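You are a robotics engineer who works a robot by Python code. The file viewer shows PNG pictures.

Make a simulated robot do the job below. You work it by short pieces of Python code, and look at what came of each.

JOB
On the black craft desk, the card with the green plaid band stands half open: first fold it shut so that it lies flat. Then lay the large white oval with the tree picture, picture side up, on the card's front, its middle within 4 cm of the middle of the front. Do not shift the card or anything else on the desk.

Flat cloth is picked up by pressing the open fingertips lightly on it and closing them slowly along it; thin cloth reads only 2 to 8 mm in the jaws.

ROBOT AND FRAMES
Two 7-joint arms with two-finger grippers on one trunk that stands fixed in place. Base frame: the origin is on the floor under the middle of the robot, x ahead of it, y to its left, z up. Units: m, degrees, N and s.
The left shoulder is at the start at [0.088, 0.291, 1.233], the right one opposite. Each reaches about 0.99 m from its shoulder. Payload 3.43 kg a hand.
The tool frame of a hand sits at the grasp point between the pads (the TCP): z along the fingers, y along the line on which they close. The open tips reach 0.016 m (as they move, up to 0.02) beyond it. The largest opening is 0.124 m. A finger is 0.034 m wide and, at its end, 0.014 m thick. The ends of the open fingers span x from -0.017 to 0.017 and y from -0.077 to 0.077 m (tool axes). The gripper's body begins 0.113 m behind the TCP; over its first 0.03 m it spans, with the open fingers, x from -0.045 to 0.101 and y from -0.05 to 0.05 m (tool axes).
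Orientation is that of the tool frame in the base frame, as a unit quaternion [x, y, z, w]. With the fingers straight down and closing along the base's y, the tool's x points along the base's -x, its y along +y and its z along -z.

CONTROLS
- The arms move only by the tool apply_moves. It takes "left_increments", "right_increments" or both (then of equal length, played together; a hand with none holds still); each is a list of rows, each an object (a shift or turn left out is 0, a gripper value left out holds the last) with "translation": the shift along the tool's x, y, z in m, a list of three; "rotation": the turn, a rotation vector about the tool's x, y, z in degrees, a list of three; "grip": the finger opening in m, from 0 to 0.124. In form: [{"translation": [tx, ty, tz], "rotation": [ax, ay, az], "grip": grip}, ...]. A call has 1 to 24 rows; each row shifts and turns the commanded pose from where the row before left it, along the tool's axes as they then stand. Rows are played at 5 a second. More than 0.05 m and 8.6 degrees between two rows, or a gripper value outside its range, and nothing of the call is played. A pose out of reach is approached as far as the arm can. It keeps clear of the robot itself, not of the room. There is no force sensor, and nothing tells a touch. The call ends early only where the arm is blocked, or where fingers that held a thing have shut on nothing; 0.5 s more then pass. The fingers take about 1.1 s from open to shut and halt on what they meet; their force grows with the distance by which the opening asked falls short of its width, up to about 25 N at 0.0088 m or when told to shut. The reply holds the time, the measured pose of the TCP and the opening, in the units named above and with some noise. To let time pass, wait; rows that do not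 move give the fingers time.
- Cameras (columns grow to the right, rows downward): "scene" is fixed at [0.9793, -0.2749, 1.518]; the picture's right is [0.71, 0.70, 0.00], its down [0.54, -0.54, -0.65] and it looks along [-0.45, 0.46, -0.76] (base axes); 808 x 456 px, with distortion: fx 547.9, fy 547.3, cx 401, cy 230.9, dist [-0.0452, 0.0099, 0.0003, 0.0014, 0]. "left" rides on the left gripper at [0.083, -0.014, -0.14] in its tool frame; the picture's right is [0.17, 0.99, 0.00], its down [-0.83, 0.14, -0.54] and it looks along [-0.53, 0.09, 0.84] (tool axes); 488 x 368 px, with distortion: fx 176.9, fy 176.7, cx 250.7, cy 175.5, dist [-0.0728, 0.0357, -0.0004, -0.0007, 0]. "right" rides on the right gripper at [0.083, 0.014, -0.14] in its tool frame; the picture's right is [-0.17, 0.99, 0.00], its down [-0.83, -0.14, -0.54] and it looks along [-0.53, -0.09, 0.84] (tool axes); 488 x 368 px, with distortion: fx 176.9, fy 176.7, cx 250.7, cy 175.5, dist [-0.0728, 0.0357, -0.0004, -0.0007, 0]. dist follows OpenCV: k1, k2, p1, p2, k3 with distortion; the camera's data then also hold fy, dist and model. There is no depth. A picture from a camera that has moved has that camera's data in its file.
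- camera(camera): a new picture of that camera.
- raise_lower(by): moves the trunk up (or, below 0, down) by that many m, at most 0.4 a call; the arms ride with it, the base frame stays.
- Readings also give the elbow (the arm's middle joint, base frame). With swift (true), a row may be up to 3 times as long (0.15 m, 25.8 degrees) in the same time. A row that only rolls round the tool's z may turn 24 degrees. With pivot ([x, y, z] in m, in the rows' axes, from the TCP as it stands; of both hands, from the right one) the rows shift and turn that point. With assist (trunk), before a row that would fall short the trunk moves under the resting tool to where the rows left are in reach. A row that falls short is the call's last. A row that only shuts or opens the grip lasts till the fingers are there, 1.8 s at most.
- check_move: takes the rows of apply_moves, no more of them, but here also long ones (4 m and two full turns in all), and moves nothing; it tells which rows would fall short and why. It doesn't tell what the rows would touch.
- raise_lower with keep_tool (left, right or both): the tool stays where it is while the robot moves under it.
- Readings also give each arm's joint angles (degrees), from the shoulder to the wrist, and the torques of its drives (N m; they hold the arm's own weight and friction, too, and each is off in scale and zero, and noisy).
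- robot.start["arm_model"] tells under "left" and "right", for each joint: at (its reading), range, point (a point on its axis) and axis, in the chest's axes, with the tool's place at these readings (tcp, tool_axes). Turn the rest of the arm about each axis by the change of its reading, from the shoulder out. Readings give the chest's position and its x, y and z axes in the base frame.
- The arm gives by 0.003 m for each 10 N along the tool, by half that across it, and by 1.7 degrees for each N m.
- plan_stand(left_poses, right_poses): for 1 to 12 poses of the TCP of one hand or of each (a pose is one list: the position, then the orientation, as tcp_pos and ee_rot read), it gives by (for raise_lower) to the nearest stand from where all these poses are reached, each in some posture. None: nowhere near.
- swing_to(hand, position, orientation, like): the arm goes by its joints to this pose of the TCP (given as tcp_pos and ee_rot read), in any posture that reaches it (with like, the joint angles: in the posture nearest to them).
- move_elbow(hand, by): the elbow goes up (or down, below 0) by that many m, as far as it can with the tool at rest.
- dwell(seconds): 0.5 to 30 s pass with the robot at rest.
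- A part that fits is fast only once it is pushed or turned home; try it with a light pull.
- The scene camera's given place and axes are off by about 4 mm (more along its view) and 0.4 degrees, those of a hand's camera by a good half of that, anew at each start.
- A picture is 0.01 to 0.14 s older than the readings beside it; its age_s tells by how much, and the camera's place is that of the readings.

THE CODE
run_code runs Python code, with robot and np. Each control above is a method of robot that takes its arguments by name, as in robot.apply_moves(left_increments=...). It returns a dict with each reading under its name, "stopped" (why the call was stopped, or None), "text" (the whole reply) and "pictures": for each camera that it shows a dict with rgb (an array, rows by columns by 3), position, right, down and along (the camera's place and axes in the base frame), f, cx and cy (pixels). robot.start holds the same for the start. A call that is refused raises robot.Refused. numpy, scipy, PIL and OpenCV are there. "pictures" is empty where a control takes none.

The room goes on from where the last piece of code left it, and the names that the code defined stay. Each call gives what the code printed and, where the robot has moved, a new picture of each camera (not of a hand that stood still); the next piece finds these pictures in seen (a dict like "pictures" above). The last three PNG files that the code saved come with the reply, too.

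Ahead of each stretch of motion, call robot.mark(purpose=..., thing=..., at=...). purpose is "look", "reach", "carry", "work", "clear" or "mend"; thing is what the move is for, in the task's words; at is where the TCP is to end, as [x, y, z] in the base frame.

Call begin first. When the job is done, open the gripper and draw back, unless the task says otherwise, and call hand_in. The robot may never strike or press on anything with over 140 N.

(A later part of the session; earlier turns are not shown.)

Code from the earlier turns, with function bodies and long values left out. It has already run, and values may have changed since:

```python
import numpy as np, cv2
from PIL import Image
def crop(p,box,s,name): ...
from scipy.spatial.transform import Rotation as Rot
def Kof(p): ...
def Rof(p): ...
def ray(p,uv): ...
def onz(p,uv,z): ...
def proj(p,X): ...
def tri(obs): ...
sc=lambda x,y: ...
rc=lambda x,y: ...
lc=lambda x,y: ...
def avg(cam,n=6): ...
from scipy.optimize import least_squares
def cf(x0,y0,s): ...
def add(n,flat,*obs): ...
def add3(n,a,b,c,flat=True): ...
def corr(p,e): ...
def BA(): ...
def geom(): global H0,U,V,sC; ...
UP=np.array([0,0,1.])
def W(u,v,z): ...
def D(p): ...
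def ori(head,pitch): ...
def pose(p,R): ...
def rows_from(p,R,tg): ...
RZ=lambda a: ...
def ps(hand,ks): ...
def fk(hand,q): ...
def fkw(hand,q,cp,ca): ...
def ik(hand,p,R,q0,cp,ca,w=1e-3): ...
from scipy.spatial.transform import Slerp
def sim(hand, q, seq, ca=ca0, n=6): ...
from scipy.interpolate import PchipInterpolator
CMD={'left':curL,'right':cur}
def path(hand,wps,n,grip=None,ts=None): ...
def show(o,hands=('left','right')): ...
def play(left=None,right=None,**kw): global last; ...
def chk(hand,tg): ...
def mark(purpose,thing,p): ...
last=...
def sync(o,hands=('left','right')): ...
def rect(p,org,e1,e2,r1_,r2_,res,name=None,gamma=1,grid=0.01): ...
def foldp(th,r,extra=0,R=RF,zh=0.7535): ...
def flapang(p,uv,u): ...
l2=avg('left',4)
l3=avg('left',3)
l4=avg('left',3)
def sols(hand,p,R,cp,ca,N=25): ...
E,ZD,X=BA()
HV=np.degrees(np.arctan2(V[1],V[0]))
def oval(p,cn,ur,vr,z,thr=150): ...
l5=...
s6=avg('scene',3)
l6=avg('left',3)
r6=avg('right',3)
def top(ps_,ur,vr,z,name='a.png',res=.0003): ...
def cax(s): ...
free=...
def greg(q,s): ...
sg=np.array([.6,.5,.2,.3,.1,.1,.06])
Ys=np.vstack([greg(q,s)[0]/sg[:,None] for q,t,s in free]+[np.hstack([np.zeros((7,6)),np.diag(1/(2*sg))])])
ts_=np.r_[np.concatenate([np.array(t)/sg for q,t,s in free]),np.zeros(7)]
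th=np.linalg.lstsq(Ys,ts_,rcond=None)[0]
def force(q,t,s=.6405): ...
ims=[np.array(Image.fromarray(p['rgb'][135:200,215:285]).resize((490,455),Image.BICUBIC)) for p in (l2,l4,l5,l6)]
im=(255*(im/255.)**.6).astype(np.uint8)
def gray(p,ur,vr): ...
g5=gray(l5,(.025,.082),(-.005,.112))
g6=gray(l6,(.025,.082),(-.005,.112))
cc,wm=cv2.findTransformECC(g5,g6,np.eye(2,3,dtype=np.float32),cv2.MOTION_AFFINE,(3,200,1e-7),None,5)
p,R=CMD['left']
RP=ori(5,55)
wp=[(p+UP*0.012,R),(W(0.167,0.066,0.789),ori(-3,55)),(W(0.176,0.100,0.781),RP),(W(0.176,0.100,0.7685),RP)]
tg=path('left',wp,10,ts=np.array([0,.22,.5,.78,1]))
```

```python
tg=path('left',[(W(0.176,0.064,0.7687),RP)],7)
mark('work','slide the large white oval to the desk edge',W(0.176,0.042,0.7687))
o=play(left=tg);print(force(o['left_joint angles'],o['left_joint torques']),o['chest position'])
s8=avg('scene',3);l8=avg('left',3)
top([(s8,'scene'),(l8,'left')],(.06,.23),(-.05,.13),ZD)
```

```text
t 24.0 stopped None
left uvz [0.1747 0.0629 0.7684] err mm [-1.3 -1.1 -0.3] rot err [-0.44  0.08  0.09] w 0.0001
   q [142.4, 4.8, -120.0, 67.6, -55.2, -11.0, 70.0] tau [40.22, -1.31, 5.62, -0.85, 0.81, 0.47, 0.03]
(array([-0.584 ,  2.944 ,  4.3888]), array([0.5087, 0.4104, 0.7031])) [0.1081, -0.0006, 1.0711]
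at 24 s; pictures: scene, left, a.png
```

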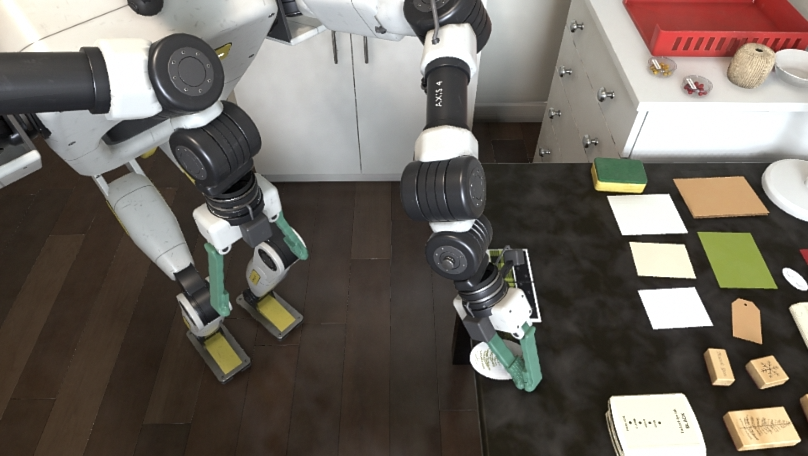

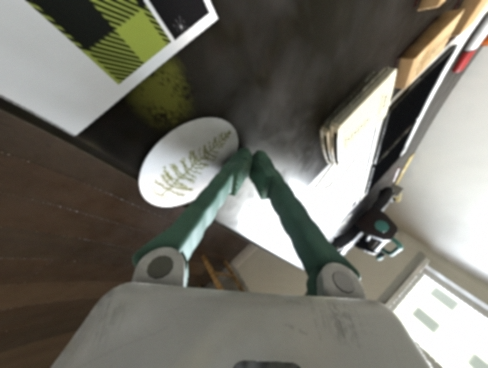

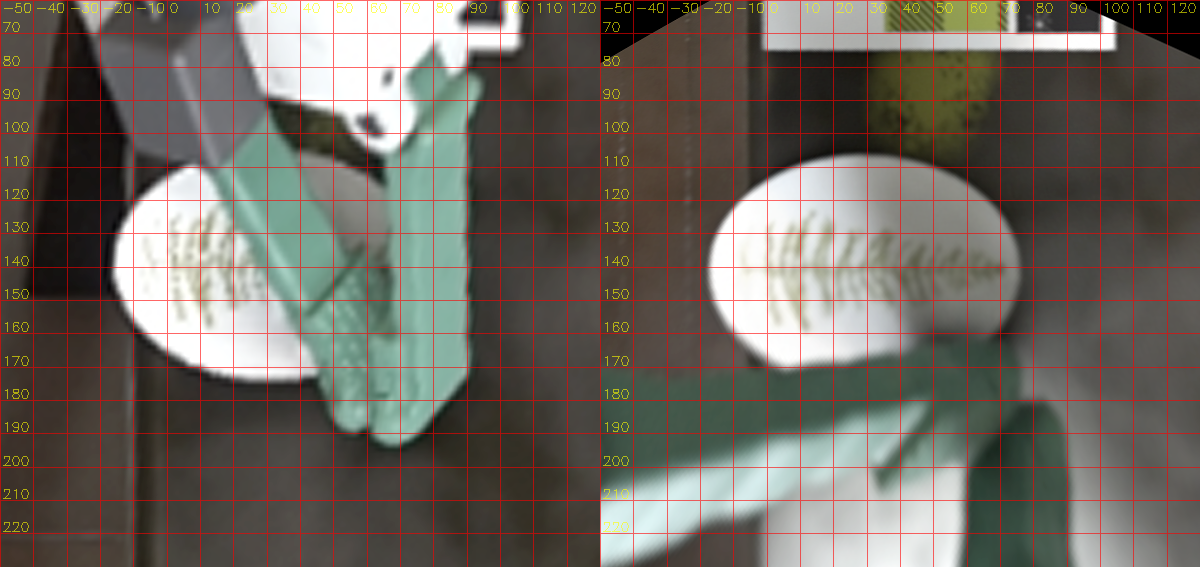

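```python
def fitoval(p,cn,z,init,thr=None,dbg=None):
    q=corr(p,E[cn]);u0,v0,a0=init;pts=[]
    img=p['rgb'].astype(np.float32)
    for t in np.radians(np.arange(0,360,4)):
        a_=np.radians(a0);el=V*np.cos(a_)-U*np.sin(a_);es=V*np.sin(a_)+U*np.cos(a_)
        d=el*0.046*np.cos(t)+es*0.034*np.sin(t);ks=np.linspace(.8,1.2,61)
        G=W(u0,v0,z)+ks[:,None]*d;uv=proj(q,G).astype(np.float32)
        pr=cv2.remap(img,uv[None,:,0],uv[None,:,1],cv2.INTER_LINEAR)[0]
        if (pr[:,1]-pr[:,0]).max()>8: continue
        g=pr.mean(1);gr=np.convolve(np.diff(g),np.ones(7)/7,'same');i=np.argmin(gr)
        if g[:8].mean()-g[-8:].mean()<45 or i<5 or i>54: continue
        pts.append(D((G[i]+G[i+1])/2)[:2])
    pts=np.array(pts)
    def res(x):
        a_=np.radians(x[2]);d=pts-x[:2];L=d@[-np.sin(a_),np.cos(a_)];S_=d@[np.cos(a_),np.sin(a_)]
        return np.r_[(np.hypot(L/(.046+x[3]),S_/(.034+x[3]))-1)*40,x[3]*500]
    o=least_squares(res,[u0,v0,a0,0],loss='cauchy',f_scale=.4,x_scale=[.001,.001,1,.001]);return o.x,len(pts),np.median(abs(o.fun))
print(fitoval(s8,'scene',ZD,(.14,.03,0)),fitoval(l8,'left',ZD+.001,(.14,.03,0)))
for h in (45,38,30):
    chk('left',[(W(.166,.082,.771),ori(20,55)),(W(.14,.086,.7687),ori(h,55)),(W(.14,.056,.7687),ori(h,55))])
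```

```text
(array([ 0.1394,  0.0309, -1.6   ,  0.0006]), 44, np.float64(0.1808034740258302)) (array([0.1401, 0.0293, 0.025 , 0.0001]), 58, np.float64(0.057891305695028095))
every row is in reach
every row is in reach
every row is in reach
at 24 s; pictures: scene
```

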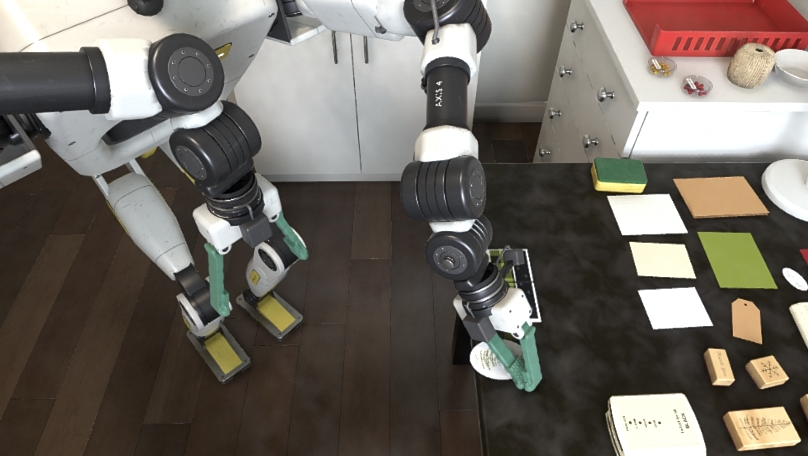

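```python
RQ=ori(42,55)
wp=[(W(.171,.084,.773),ori(16,55)),(W(.152,.095,.773),ori(34,55)),(W(.141,.092,.7687),RQ)]
t1=path('left',wp,8)
t2=[(W(.141,v,.7687),RQ,None) for v in (.089,.084,.079,.074,.069,.065,.063)]
if chk('left',t1+t2):
    mark('work','slide the large white oval to the desk edge',t2[-1][0])
    o=play(left=t1+t2);print(force(o['left_joint angles'],o['left_joint torques']),o['chest position'])
    s9=avg('scene',3);l9=avg('left',3)
    top([(s9,'scene'),(l9,'left')],(.06,.23),(-.05,.13),ZD)
    print(fitoval(l9,'left',ZD+.001,(.14,.01,0)))
```

```text
every row is in reach
t 30.9 stopped None
left uvz [0.1413 0.0626 0.7684] err mm [ 0.3 -0.4 -0.3] rot err [-0.28 -0.02  0.18] w 0.0001
   q [97.7, -4.7, -31.6, 61.5, -36.6, -103.6, 11.7] tau [36.28, -7.0, 1.04, 6.7, 0.49, 0.28, 0.03]
(array([1.066 , 9.0727, 4.4079]), array([0.4675, 0.8128, 0.5934])) [0.108, 0.0005, 1.0731]
(array([  0.1346,   0.0082, -12.2688,   0.0001]), 46, np.float64(0.08837846870587196))
at 31 s; pictures: scene, left, a.png
```

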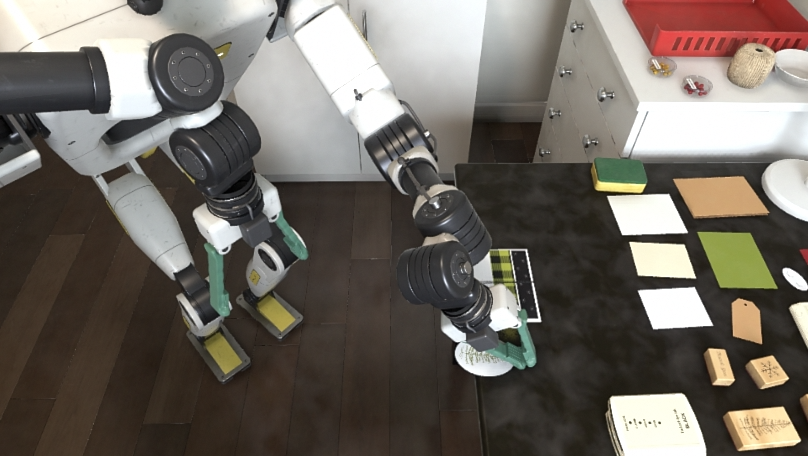

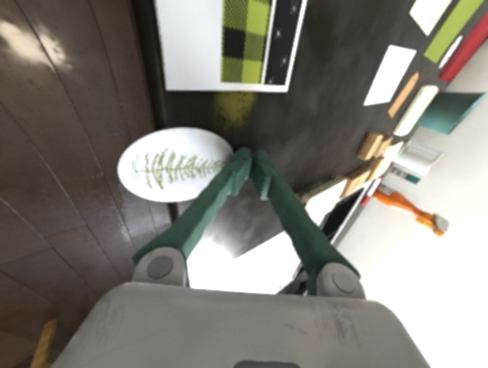

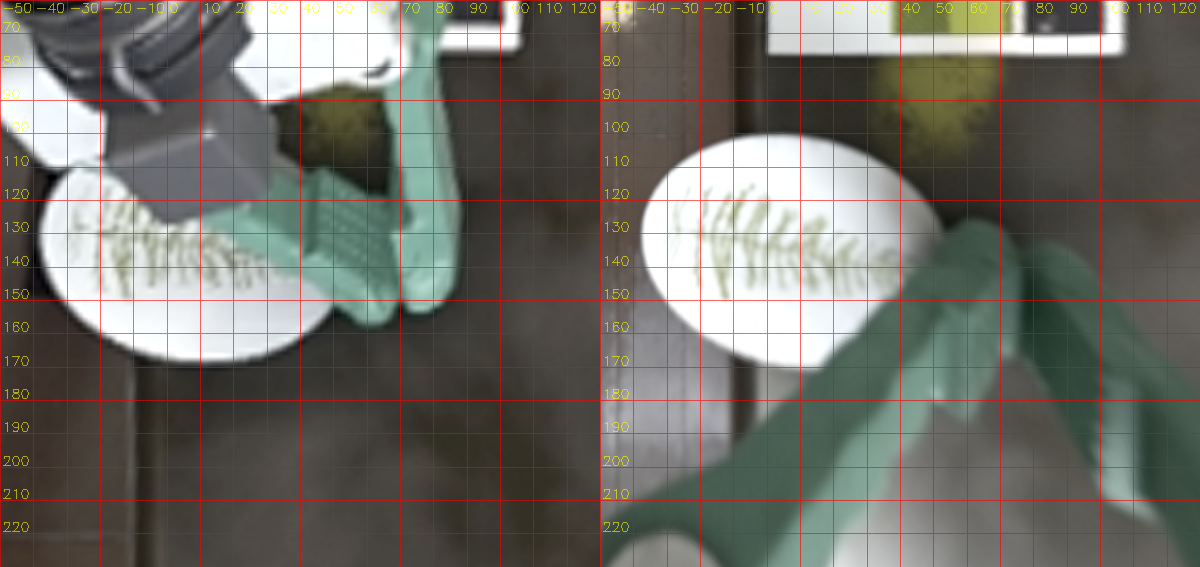

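```python
print(last['text'])
sync(last,('right',))
cp1=np.array(last['chest position']);ca1=last['chest axes']
qR=np.array(last['right_joint angles'])
pre=W(0.131,-0.085,0.752)
for roll in (0,180):
    RG=ori(HV,0)*RZ(roll)
    print(roll);chk('right',[(pre,RG),(W(.131,-.028,.752),RG),(W(.07,-.035,.78),RG),(W(0,-.025,.754),RG)])
qg,e=ik('right',pre,RG,np.array([100,21,-100,90,30,-10,-25.]),cp1,ca1);print(qg,e)
jp=[]
for t in np.linspace(0,1,11):
    p_,R_,pts,_=fkw('right',qR+(qg-qR)*t,cp1,ca1);jp.append((p_,Rot.from_matrix(R_)));print(D(p_),R_[:,2],pts[3])
chk('right',jp[1:])
park=(W(-0.11,0.11,0.93),ori(5,55))
tl=path('left',[(W(.141,.072,.785),RQ),(W(.09,.09,.85),ori(35,55)),park],14)
chk('left',tl)
```

```text
t: 30.9
left_tcp_pos: [0.8288, 0.1321, 0.7684]
left_ee_rot: [0.389, 0.87, 0.277, 0.123]
left_width: 0.0001
left_joint angles: [97.7, -4.7, -31.6, 61.5, -36.6, -103.6, 11.7]
left_joint torques: [36.28, -7.0, 1.04, 6.7, 0.49, 0.28, 0.03]
left_elbow: [0.4603, 0.2425, 0.8777]
right_tcp_pos: [0.5043, -0.0905, 0.8813]
right_ee_rot: [0.0, 1.0, 0.0, 0.001]
right_width: 0.1238
right_joint angles: [169.6, 13.9, -112.8, 115.7, -61.9, 29.3, -168.6]
right_joint torques: [21.18, 2.42, 7.32, -4.25, 0.05, 0.09, -0.05]
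right_elbow: [0.425, -0.3535, 1.2917]
left joints allow a turn about the tool's z of: [230.0, -260.0]
trunk travel left (down, up): [-0.211, 0.38]
chest position: [0.108, 0.0005, 1.0731]
chest axes: [[0.7668, -0.0001, -0.6419], [0.0, 1.0, -0.0001], [0.6419, 0.0001, 0.7668]]
0
right hand would fall short: row 1, 2, 3, 4 (row 1: joint 3, 7 at its end (1 is at the shoulder); short by 0.093 m and 34.0 degrees; another posture of the arm reaches the last pose; with assist the robot looks for a place from which the rows are in reach)
180
right hand would fall short: row 1, 2, 3, 4 (row 1: joint 1, 7 at its end (1 is at the shoulder); short by 0.254 m and 135.0 degrees; another posture of the arm reaches the last pose; with assist the robot looks for a place from which the rows are in reach)
[  97.0031   27.5301 -101.666    94.3277   35.355   -15.0607  -32.025 ] 1.7767135088892706e-06
[ 0.0698 -0.3237  0.8817] [ 0.001   0.0006 -1.    ] [ 0.4243 -0.3541  1.2937]
[ 0.0273 -0.2803  0.8535] [-0.0586  0.211  -0.9757] [ 0.4497 -0.363   1.2534]
[-0.0121 -0.2386  0.8373] [-0.1045  0.4153 -0.9036] [ 0.4697 -0.3717  1.2104]
[-0.043  -0.1984  0.8314] [-0.1224  0.601  -0.7897] [ 0.4838 -0.3805  1.1654]
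[-0.0609 -0.1601  0.8324] [-0.1016  0.7567 -0.6458] [ 0.492  -0.3892  1.1192]
[-0.0632 -0.1249  0.8357] [-0.037   0.8723 -0.4874] [ 0.494  -0.3979  1.0726]
[-0.0488 -0.0951  0.8368] [ 0.0702  0.9407 -0.3318] [ 0.4901 -0.4065  1.0264]
[-0.0189 -0.0731  0.8314] [ 0.2124  0.9575 -0.1951] [ 0.4802 -0.4151  0.9815]
[ 0.0239 -0.0622  0.8162] [ 0.3768  0.9218 -0.09  ] [ 0.4647 -0.4236  0.9385]
[ 0.0755 -0.0654  0.7896] [ 0.5475  0.8364 -0.0243] [ 0.444  -0.4321  0.8983]
[ 0.131 -0.085  0.752] [ 0.7073  0.7069 -0.    ] [ 0.4184 -0.4405  0.8614]
right hand would fall short: row 7, 8, 9 (row 7: the arm would meet the other arm; short by 0.035 m and 23.0 degrees; another posture of the arm reaches the last pose; with assist the robot looks for a place from which the rows are in reach)
left hand would fall short: row 7, 8, 9, 10, 11, 12, 13, 14 (row 7: joint 6 at its end (1 is at the shoulder); short by 0.009 m and 1.0 degrees; another posture of the arm reaches the last pose; with assist the robot looks for a place from which the rows are in reach)
at 31 s; pictures: scene
```

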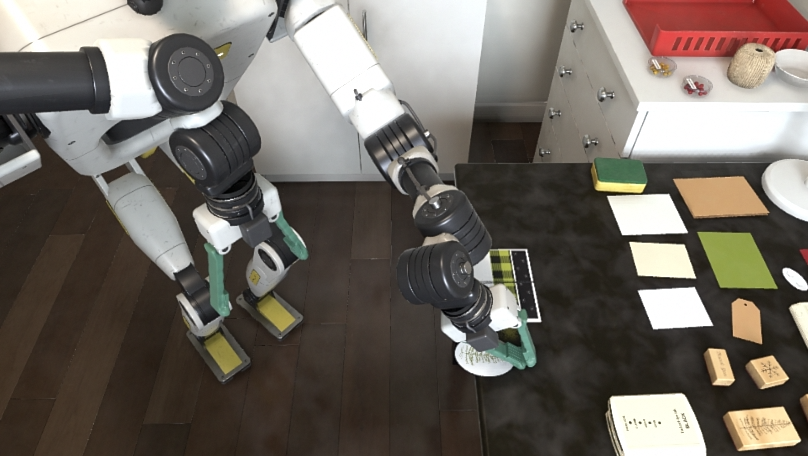

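```python
park=(W(-0.07,0.19,0.94),ori(10,25))
tl=path('left',[(W(.141,.072,.785),RQ),(W(.10,.11,.855),ori(33,43)),park],14)
chk('left',tl)
sim('left',np.array(last['left_joint angles']),[(*CMD['left'],cp1),(W(.10,.11,.855),ori(33,43),cp1),(*park,cp1)],ca=ca1)
# right: same turn as the joint path, on a straighter line
p0=CMD['right'][0];pre=W(0.131,-0.075,0.752)
for k in (0,0.3,0.6):
    wpR=[((p0+(pre-p0)*t)*(1-k)+k*(jp[i][0]+t*0.01*V),jp[i][1]) for i,t in enumerate(np.linspace(0,1,11))][1:]
    wpR[-1]=(pre,RG)
    tr=path('right',wpR,24,grip=0.035)
    rr=rows_from(*CMD['right'],tr)
    print(k,max(np.linalg.norm(x['rotation']) for x in rr),sum(np.linalg.norm(x['rotation']) for x in rr))
    print(robot.check_move(left_increments=rows_from(*CMD['left'],tl+[tl[-1]]*10),right_increments=rr)['text'])
```

```text
every row is in reach
[  96.    3.  -29.   80.  -45. -106.    5.] 0.0 elbow [0.458  0.2967 0.8676]
[ 77.   4.  17. 117. -64. -88. -35.] 0.0 elbow [0.3794 0.3259 0.7732]
Traceback (most recent call last):
  File "code30", line 10, in <module>
    tr=path('right',wpR,24,grip=0.035)
  File "code11", line 10, in path
    return [(f(a),sl(a),grip) for a in t]
                  ~~^^^
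ValueError: Interpolation times must be within the range [0.0, 0.9999999999999998], both inclusive.
at 31 s; pictures: scene
```

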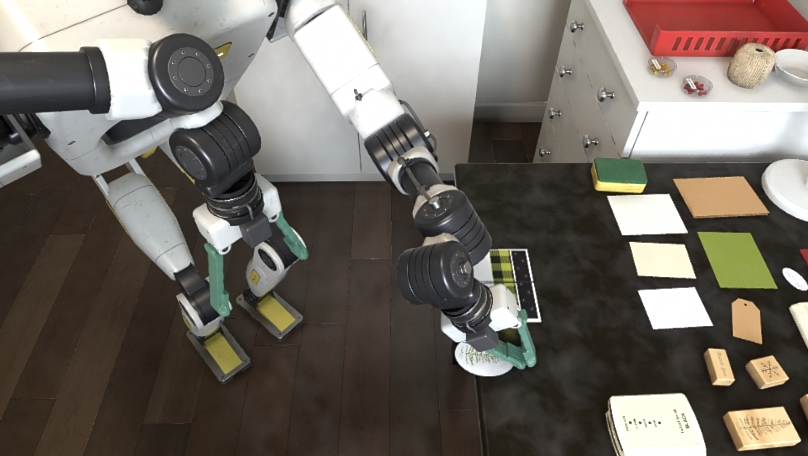

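```python
def path(hand,wps,n,grip=None,ts=None,ease=0.65):
    p0,R0=CMD[hand];P=np.array([p0]+[w[0] for w in wps]);Rs=Rot.concatenate([R0]+[w[1] for w in wps])
    if ts is None:
        d=np.linalg.norm(np.diff(P,axis=0),axis=1)+0.2*(Rs[:-1].inv()*Rs[1:]).magnitude()+1e-6
        ts=np.r_[0,np.cumsum(d)]/d.sum()
    ts=np.array(ts,float);ts[-1]=1
    f=PchipInterpolator(ts,P);sl=Slerp(ts,Rs)
    t=np.arange(1,n+1)/n;t=np.clip((1-ease)*t+ease*(3*t**2-2*t**3),0,1)
    return [(f(a),sl(a),grip) for a in t]
park=(W(-0.03,0.17,0.91),ori(0,36))
tl=path('left',[(W(.141,.072,.785),RQ),(W(.10,.11,.845),ori(30,47)),park],14)
sim('left',np.array(last['left_joint angles']),[(*CMD['left'],cp1),(W(.10,.11,.845),ori(30,47),cp1),(*park,cp1)],ca=ca1)
for k in (0,0.3,0.6):
    wpR=[((p0+(pre-p0)*t)*(1-k)+k*(jp[i][0]+t*0.01*V),jp[i][1]) for i,t in enumerate(np.linspace(0,1,11))][1:]
    wpR[-1]=(pre,RG)
    tr=path('right',wpR,24,grip=0.035,ease=0.3)
    rr=rows_from(*CMD['right'],tr)
    print(k,max(np.linalg.norm(x['rotation']) for x in rr),sum(np.linalg.norm(x['rotation']) for x in rr))
    print(robot.check_move(left_increments=rows_from(*CMD['left'],tl+[tl[-1]]*10),right_increments=rr)['text'])
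```

```text
[  94.    1.  -23.   80.  -47. -106.    1.] 0.0 elbow [0.4535 0.2879 0.8599]
[ 85. -15.  33. 110. -63. -98. -62.] 0.0 elbow [0.4089 0.2093 0.8136]
0 10.58694450600739 217.7375011750572
every row is in reach
0.3 10.799803039312666 217.73336050827677
every row is in reach
0.6 11.33256663566822 217.72858727448545
every row is in reach
at 31 s; pictures: scene
```

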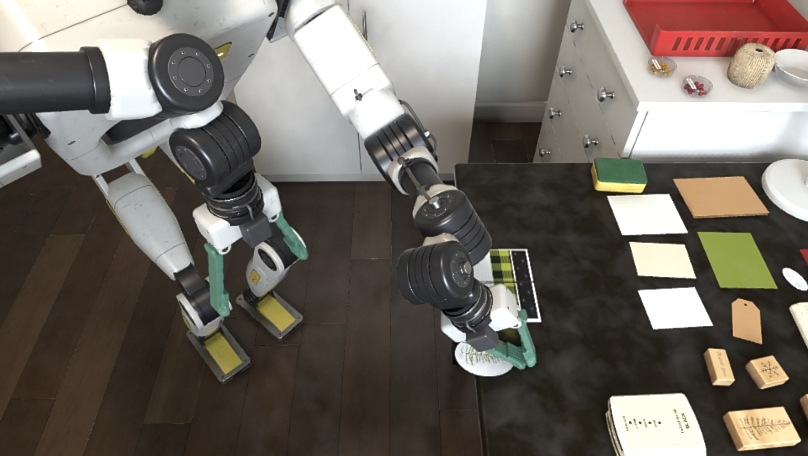

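```python
park=(W(-0.03,0.18,0.91),ori(12,34))
tl=path('left',[(W(.141,.072,.785),RQ),(W(.10,.11,.845),ori(33,46)),park],13)
wpR=[(p0+(pre-p0)*t,jp[i][1]) for i,t in enumerate(np.linspace(0,1,11))][1:];wpR[-1]=(pre,RG)
tr=path('right',wpR,30,grip=0.035,ease=0.25)
rr=rows_from(*CMD['right'],tr);print(max(np.linalg.norm(x['rotation']) for x in rr))
t=robot.check_move(left_increments=rows_from(*CMD['left'],tl+[tl[-1]]*9),right_increments=rows_from(*CMD['right'],tr[:13]+tr[13::2]))['text'];print(t)
if 'every row' in t:
    mark('clear','large white oval with the tree picture',park[0])
    o=play(left=tl,right=tr[:13])
    if not o['stopped'] and 'out of reach' not in o['text']:
        mark('reach','large white oval with the tree picture',W(.131,-.028,.752))
        o=play(right=tr[13:])
    print(o['text'])
```

```text
8.288851275492151
every row is in reach
t 34.3 stopped None
left uvz [-0.0292  0.1796  0.9079] err mm [ 0.8 -0.4 -2.1] rot err [ 0.03 -0.19  0.13] w 0.0001
   q [80.6, 1.8, 10.7, 108.8, -61.5, -95.9, -31.8] tau [35.46, 1.6, -1.24, 5.98, 1.02, 0.75, 0.07]
right uvz [ 0.097  -0.2104  0.8212] err mm [-0.3  0.6 -1.4] rot err [ 0.17 -0.01  0.08] w 0.035
   q [125.5, 39.7, -92.1, 100.9, -36.8, 25.1, -126.8] tau [24.77, 1.53, 11.43, 1.27, 2.06, 0.39, -0.05]
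t 38.1 stopped None
right uvz [ 0.131  -0.075   0.7492] err mm [ 0.   0.  -2.8] rot err [-0.16 -0.23  0.37] w 0.035
   q [73.2, 23.1, -63.0, 94.0, 9.2, -8.5, -50.8] tau [19.67, -0.05, 7.79, 9.17, 1.81, 0.93, -0.08]
t: 38.1
left_tcp_pos: [0.791, 0.3353, 0.9083]
left_ee_rot: [0.556, 0.687, 0.364, 0.295]
left_width: 0.0001
left_joint angles: [80.6, 1.9, 10.5, 108.7, -61.5, -96.0, -31.6]
left_joint torques: [34.39, 1.68, -1.57, 5.89, 1.03, 0.96, 0.09]
left_elbow: [0.3965, 0.3113, 0.7888]
right_tcp_pos: [0.7242, 0.0421, 0.7492]
right_ee_rot: [-0.654, 0.272, -0.267, 0.654]
right_width: 0.035
right_joint angles: [73.2, 23.1, -63.0, 94.0, 9.2, -8.5, -50.8]
right_joint torques: [19.67, -0.05, 7.79, 9.17, 1.81, 0.93, -0.08]
right_elbow: [0.3373, -0.416, 0.7609]
right joints allow a turn about the tool's z of: [260.0, -160.0]
trunk travel left (down, up): [-0.211, 0.38]
chest position: [0.1083, 0.0004, 1.0732]
chest axes: [[0.7666, 0.0, -0.6421], [0.0, 1.0, 0.0], [0.6421, 0.0, 0.7666]]
at 38 s; pictures: scene, right, left
```

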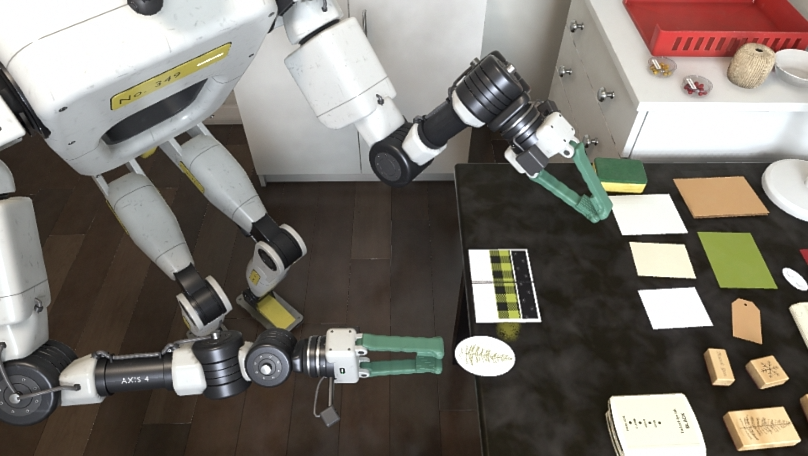

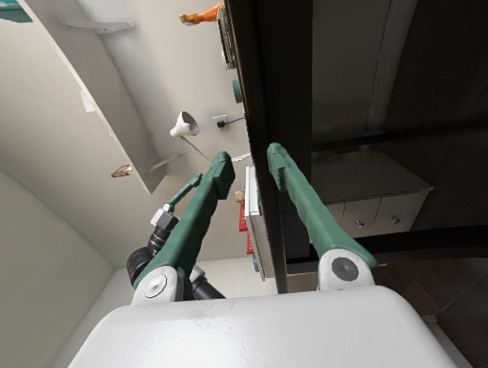

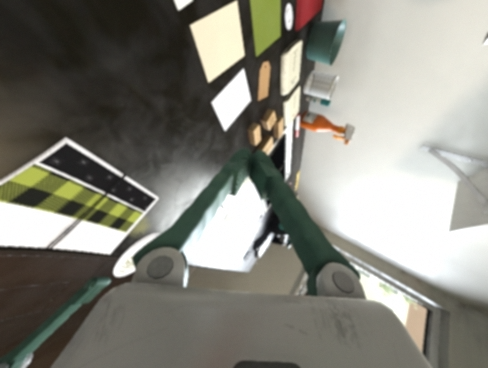

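```python
s10,r10,l10=avg('scene'),avg('right'),avg('left')
print(fitoval(s10,'scene',ZD,(.135,.008,-12)),D(r10['position']))
crop(r10,(205,105,305,205),9,'a.png')
def side(p,u,name,vr=(-.09,.02),zr=(-.79,-.715)):
    rect(corr(p,E['right']),W(u,0,0),V,-UP,vr,zr,.00012,name,gamma=.7,grid=.005)
side(r10,0.135,'b.png')
top([(s10,'scene'),(l10,'left')],(-.09,.2),(-.09,.12),ZD,'c.png')
```

```text
(array([ 0.1337,  0.0079, -6.9189,  0.0005]), 90, np.float64(0.21983631870397424)) [ 0.2141 -0.2146  0.7352]
at 38 s; pictures: a.png, b.png, c.png
```

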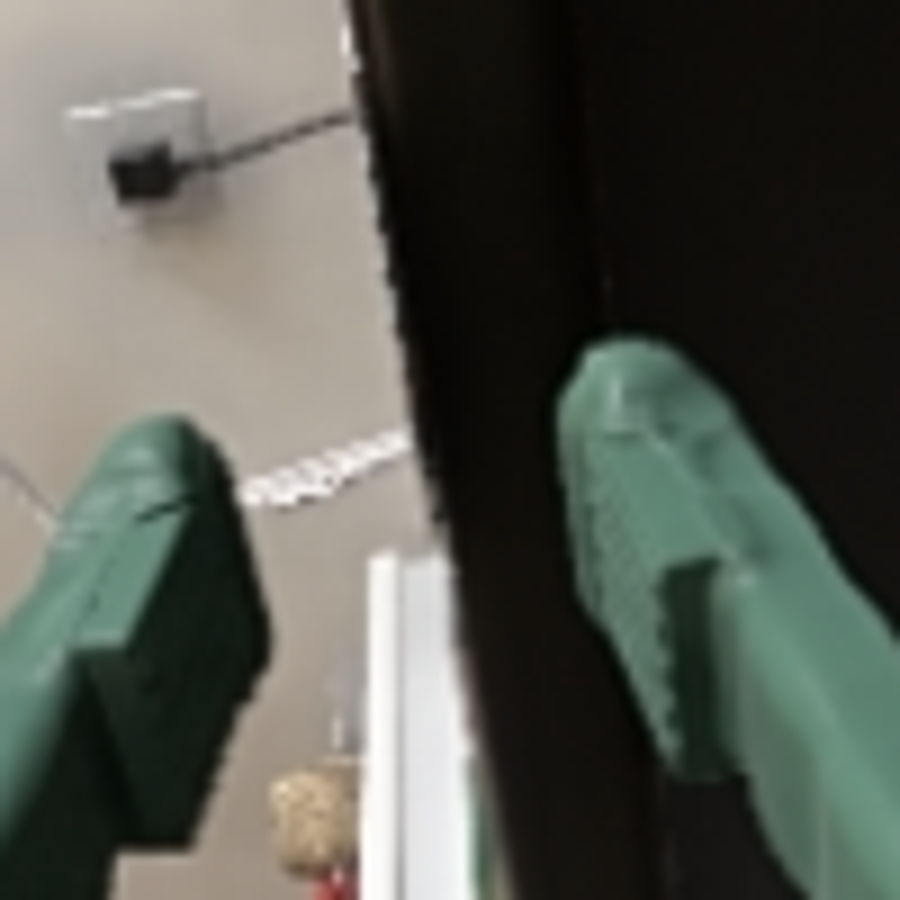

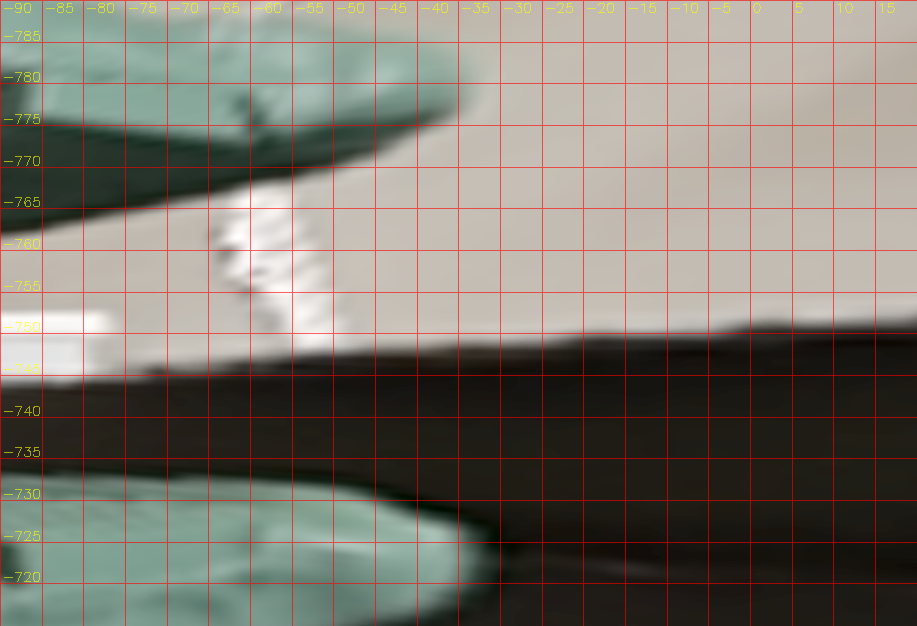

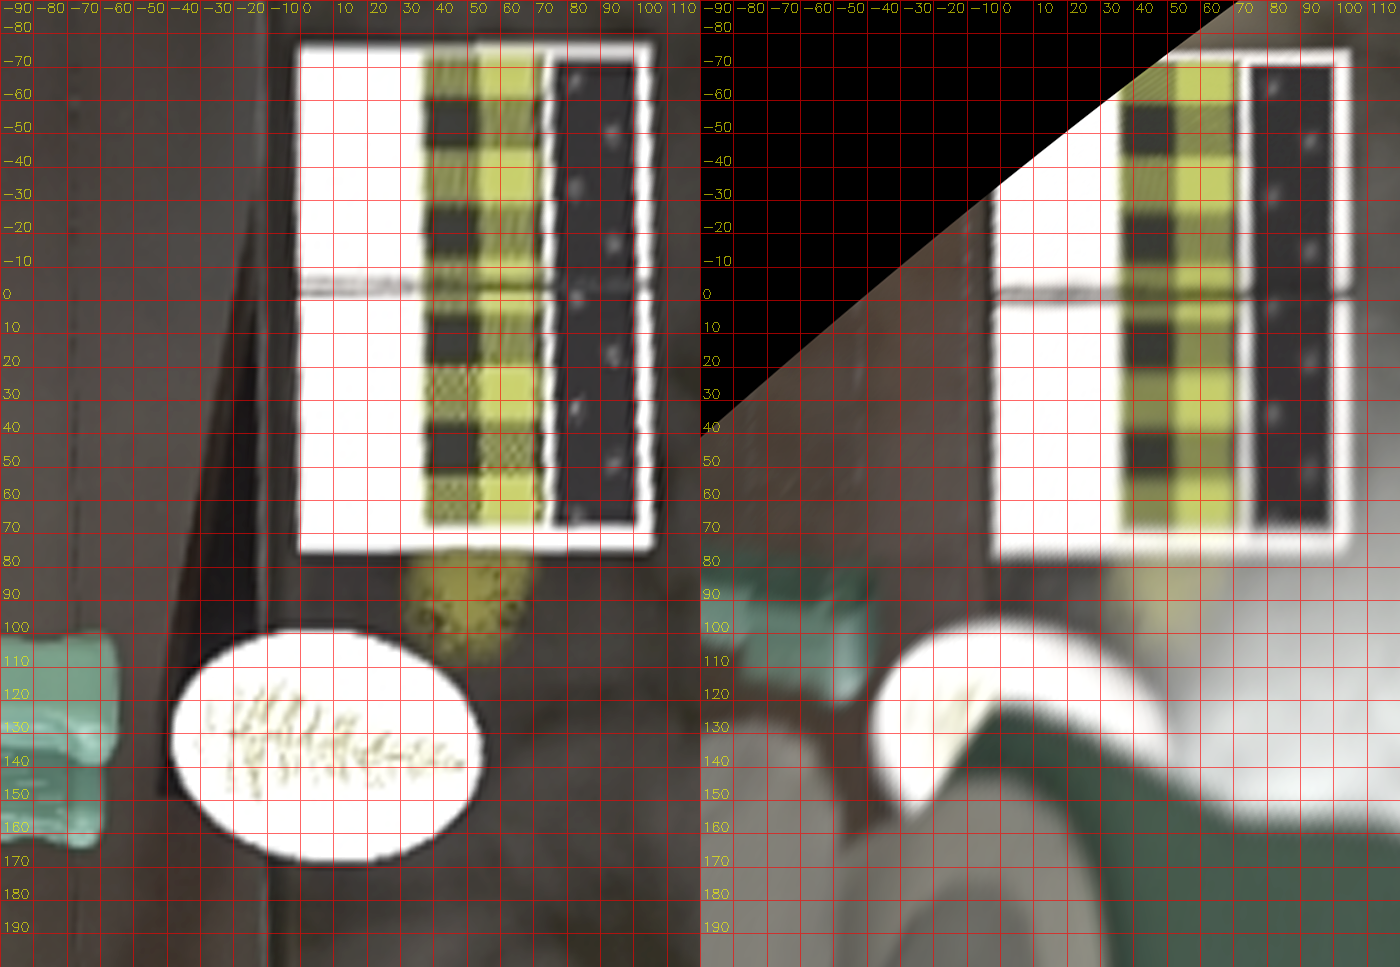

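```python
tg=path('right',[(W(.131,-.0315,.7545),RG)],6,grip=0.018)
mark('reach','large white oval with the tree picture',tg[-1][0])
o=play(right=tg)
s11,r11=avg('scene',3),avg('right',4)
side(r11,0.145,'b.png');crop(r11,(205,105,305,205),9,'a.png')
top([(s11,'scene')],(.06,.2),(-.09,.08),ZD,'c.png',res=.0002)
```

```text
t 39.6 stopped None
right uvz [ 0.1321 -0.0329  0.7549] err mm [ 1.1 -1.4  0.4] rot err [-0.16 -0.23  0.37] w 0.018
   q [76.7, 17.5, -62.7, 86.6, 7.6, -7.5, -50.3] tau [21.85, -0.56, 7.87, 8.81, 1.72, 0.91, -0.16]
at 40 s; pictures: scene, right, b.png, a.png, c.png
```

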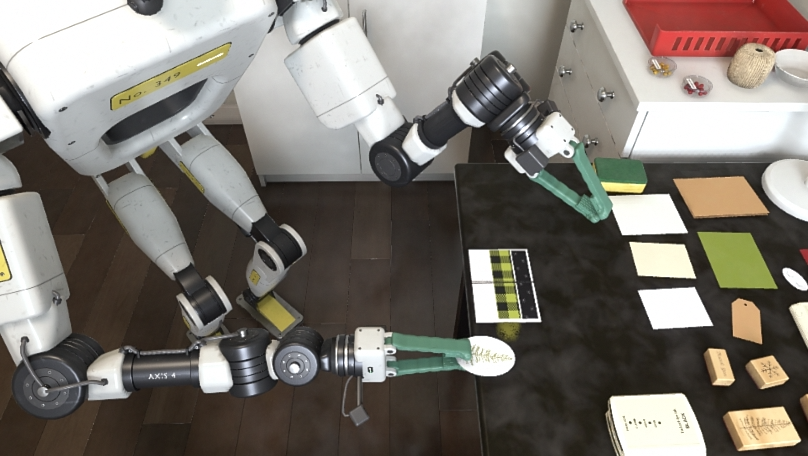

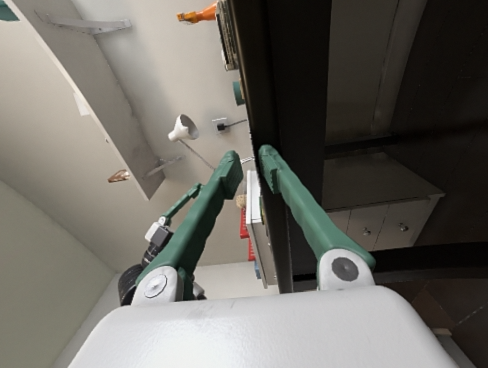

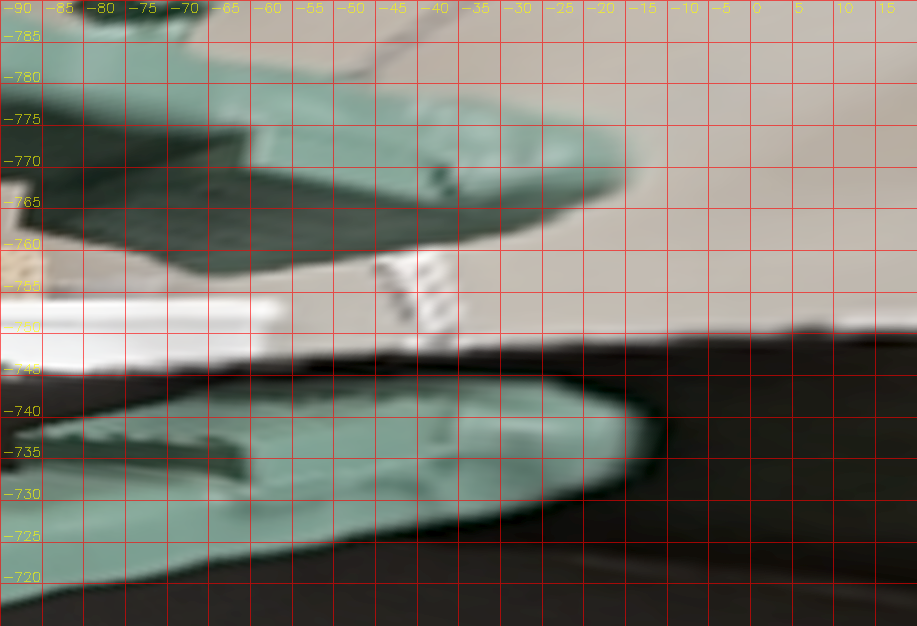

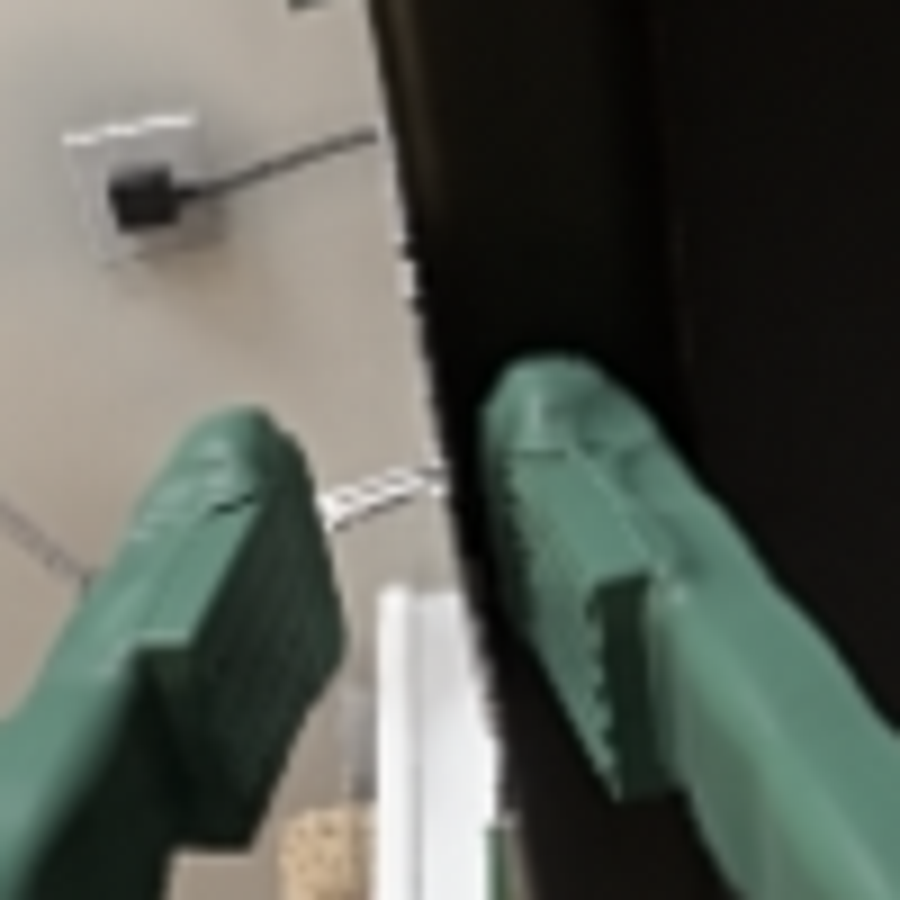

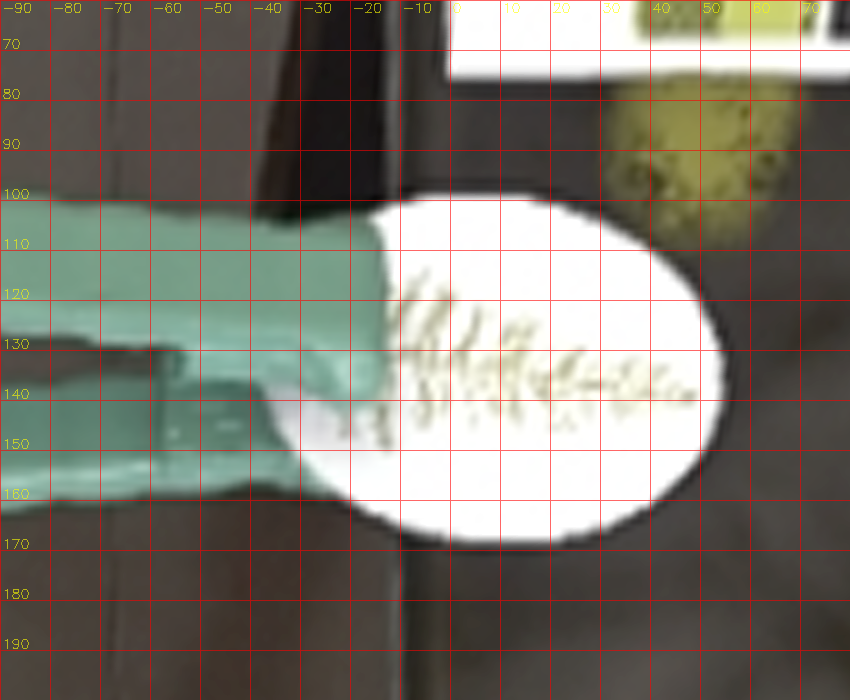

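```python
pg=W(.131,-.0315,.7522)
o=play(right=[(pg,RG,0.012),(pg,RG,0.0)])
s12,r12=avg('scene',3),avg('right',4)
side(r12,0.145,'b.png',vr=(-.06,.06));crop(r12,(205,105,305,205),9,'a.png')
top([(s12,'scene')],(.06,.2),(-.09,.08),ZD,'c.png',res=.0002)
print(fitoval(s12,'scene',ZD,(.135,.008,-7)))
```

```text
t 40.5 stopped None
right uvz [ 0.1319 -0.0316  0.7524] err mm [ 0.9 -0.1  0.2] rot err [-0.16 -0.23  0.37] w 0.0019
   q [76.6, 17.4, -62.7, 86.3, 7.7, -7.3, -50.4] tau [21.79, -1.78, 7.6, 8.45, 1.7, 0.94, -0.03]
(array([  0.1329,   0.0072, -10.3049,   0.0006]), 67, np.float64(0.19598835994434127))
at 41 s; pictures: scene, right, b.png, a.png, c.png
```

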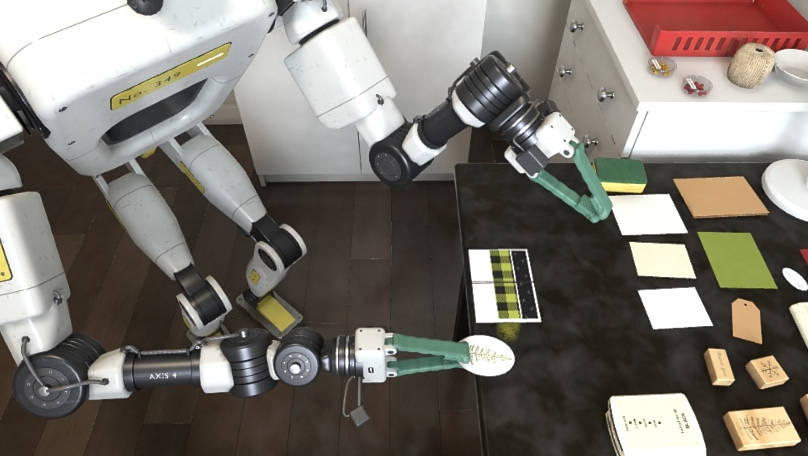

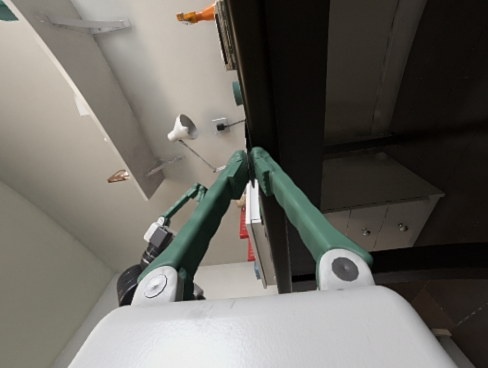

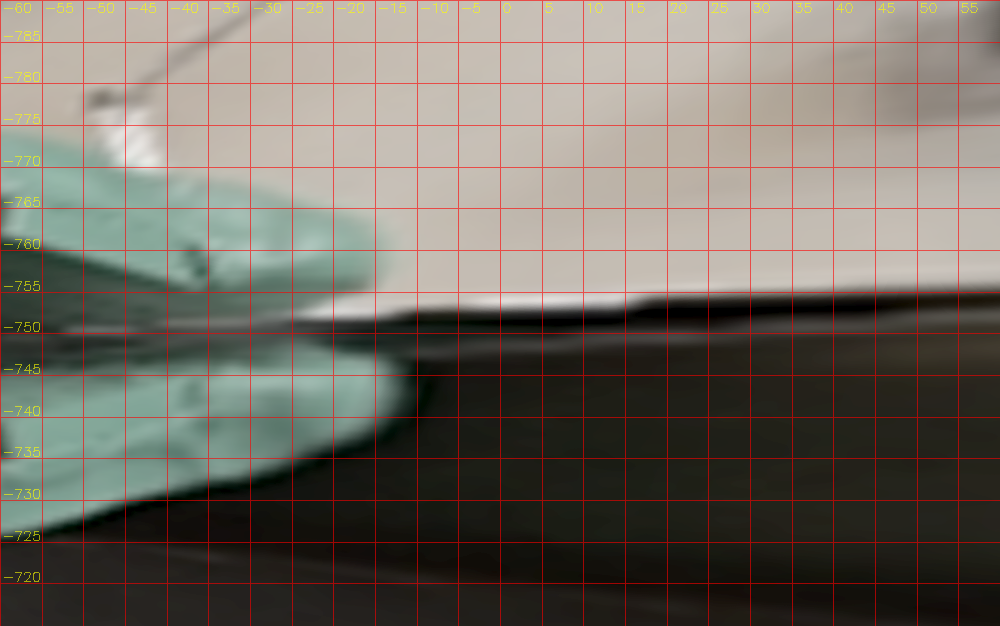

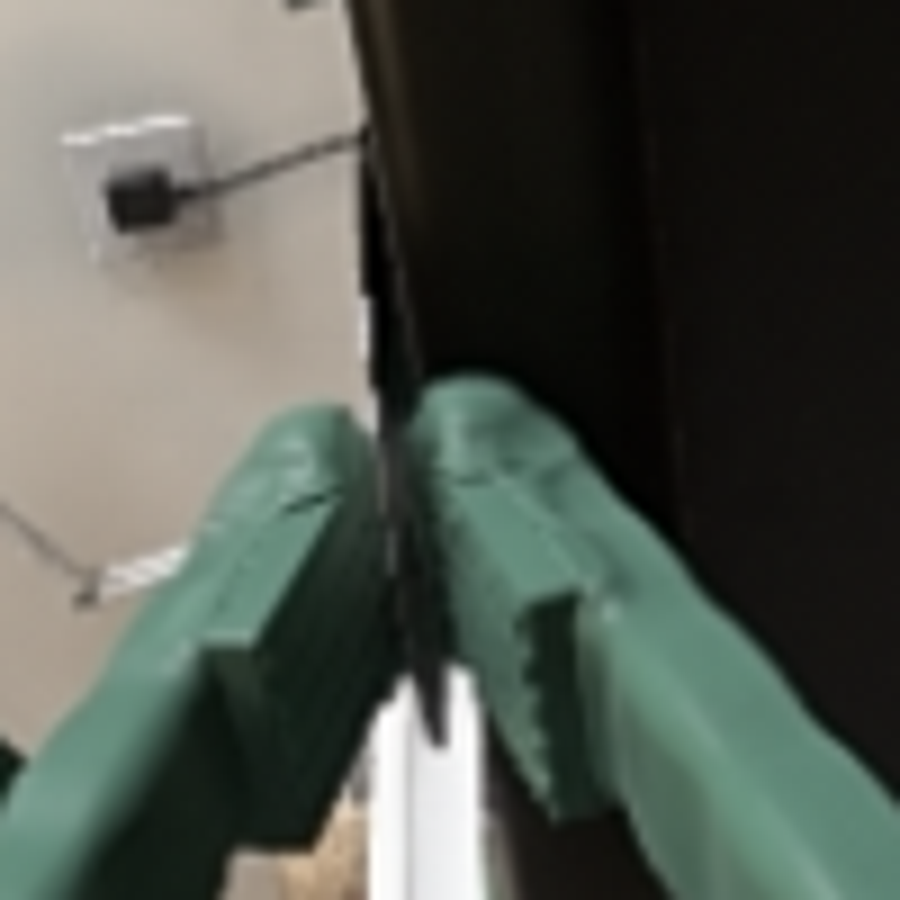

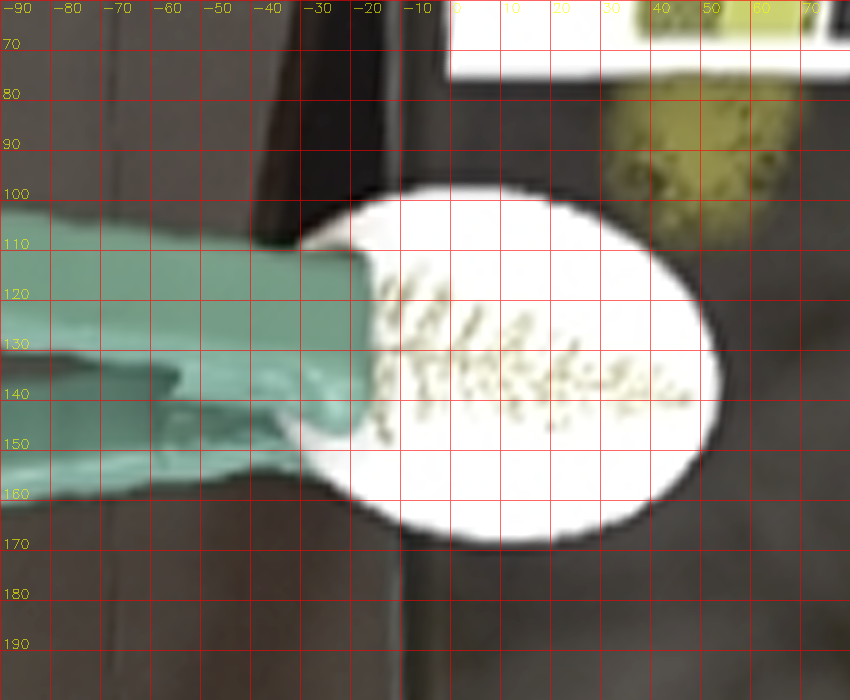

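```python
pp=W(-0.003,-0.0285,0.7548)
wp=[(pg+UP*0.014-U*0.002,RG),(W(.065,-.030,.776),RG),(pp+UP*0.012+U*.001,RG),(pp,RG)]
tg=path('right',wp,14,ts=[0,.17,.47,.77,1])
if chk('right',tg):
    mark('carry','large white oval with the tree picture',pp)
    o=play(right=tg);print(o['chest position'])
    s13,r13,l13=avg('scene',3),avg('right',4),avg('left',3)
    side(r13,0.011,'b.png',vr=(-.06,.06));crop(r13,(205,105,305,205),9,'a.png')
    top([(s13,'scene'),(l13,'left')],(-.09,.09),(-.06,.12),ZD+.002,'c.png',res=.00025)
    print(fitoval(s13,'scene',ZD+.003,(0,.01,-10)))
```

```text
every row is in reach
t 43.9 stopped None
right uvz [-0.0019 -0.0295  0.7536] err mm [ 1.1 -1.  -1.2] rot err [-0.16 -0.23  0.37] w 0.0019
   q [70.6, 8.7, -69.3, 92.6, 18.2, -16.9, -61.9] tau [17.74, -6.36, 5.84, 9.29, 1.29, 1.06, -0.11]
[0.1082, 0.0004, 1.0731]
(array([-0.0014,  0.0095, -8.5261,  0.0008]), 43, np.float64(0.20636236264104157))
at 44 s; pictures: scene, right, b.png, a.png, c.png
```

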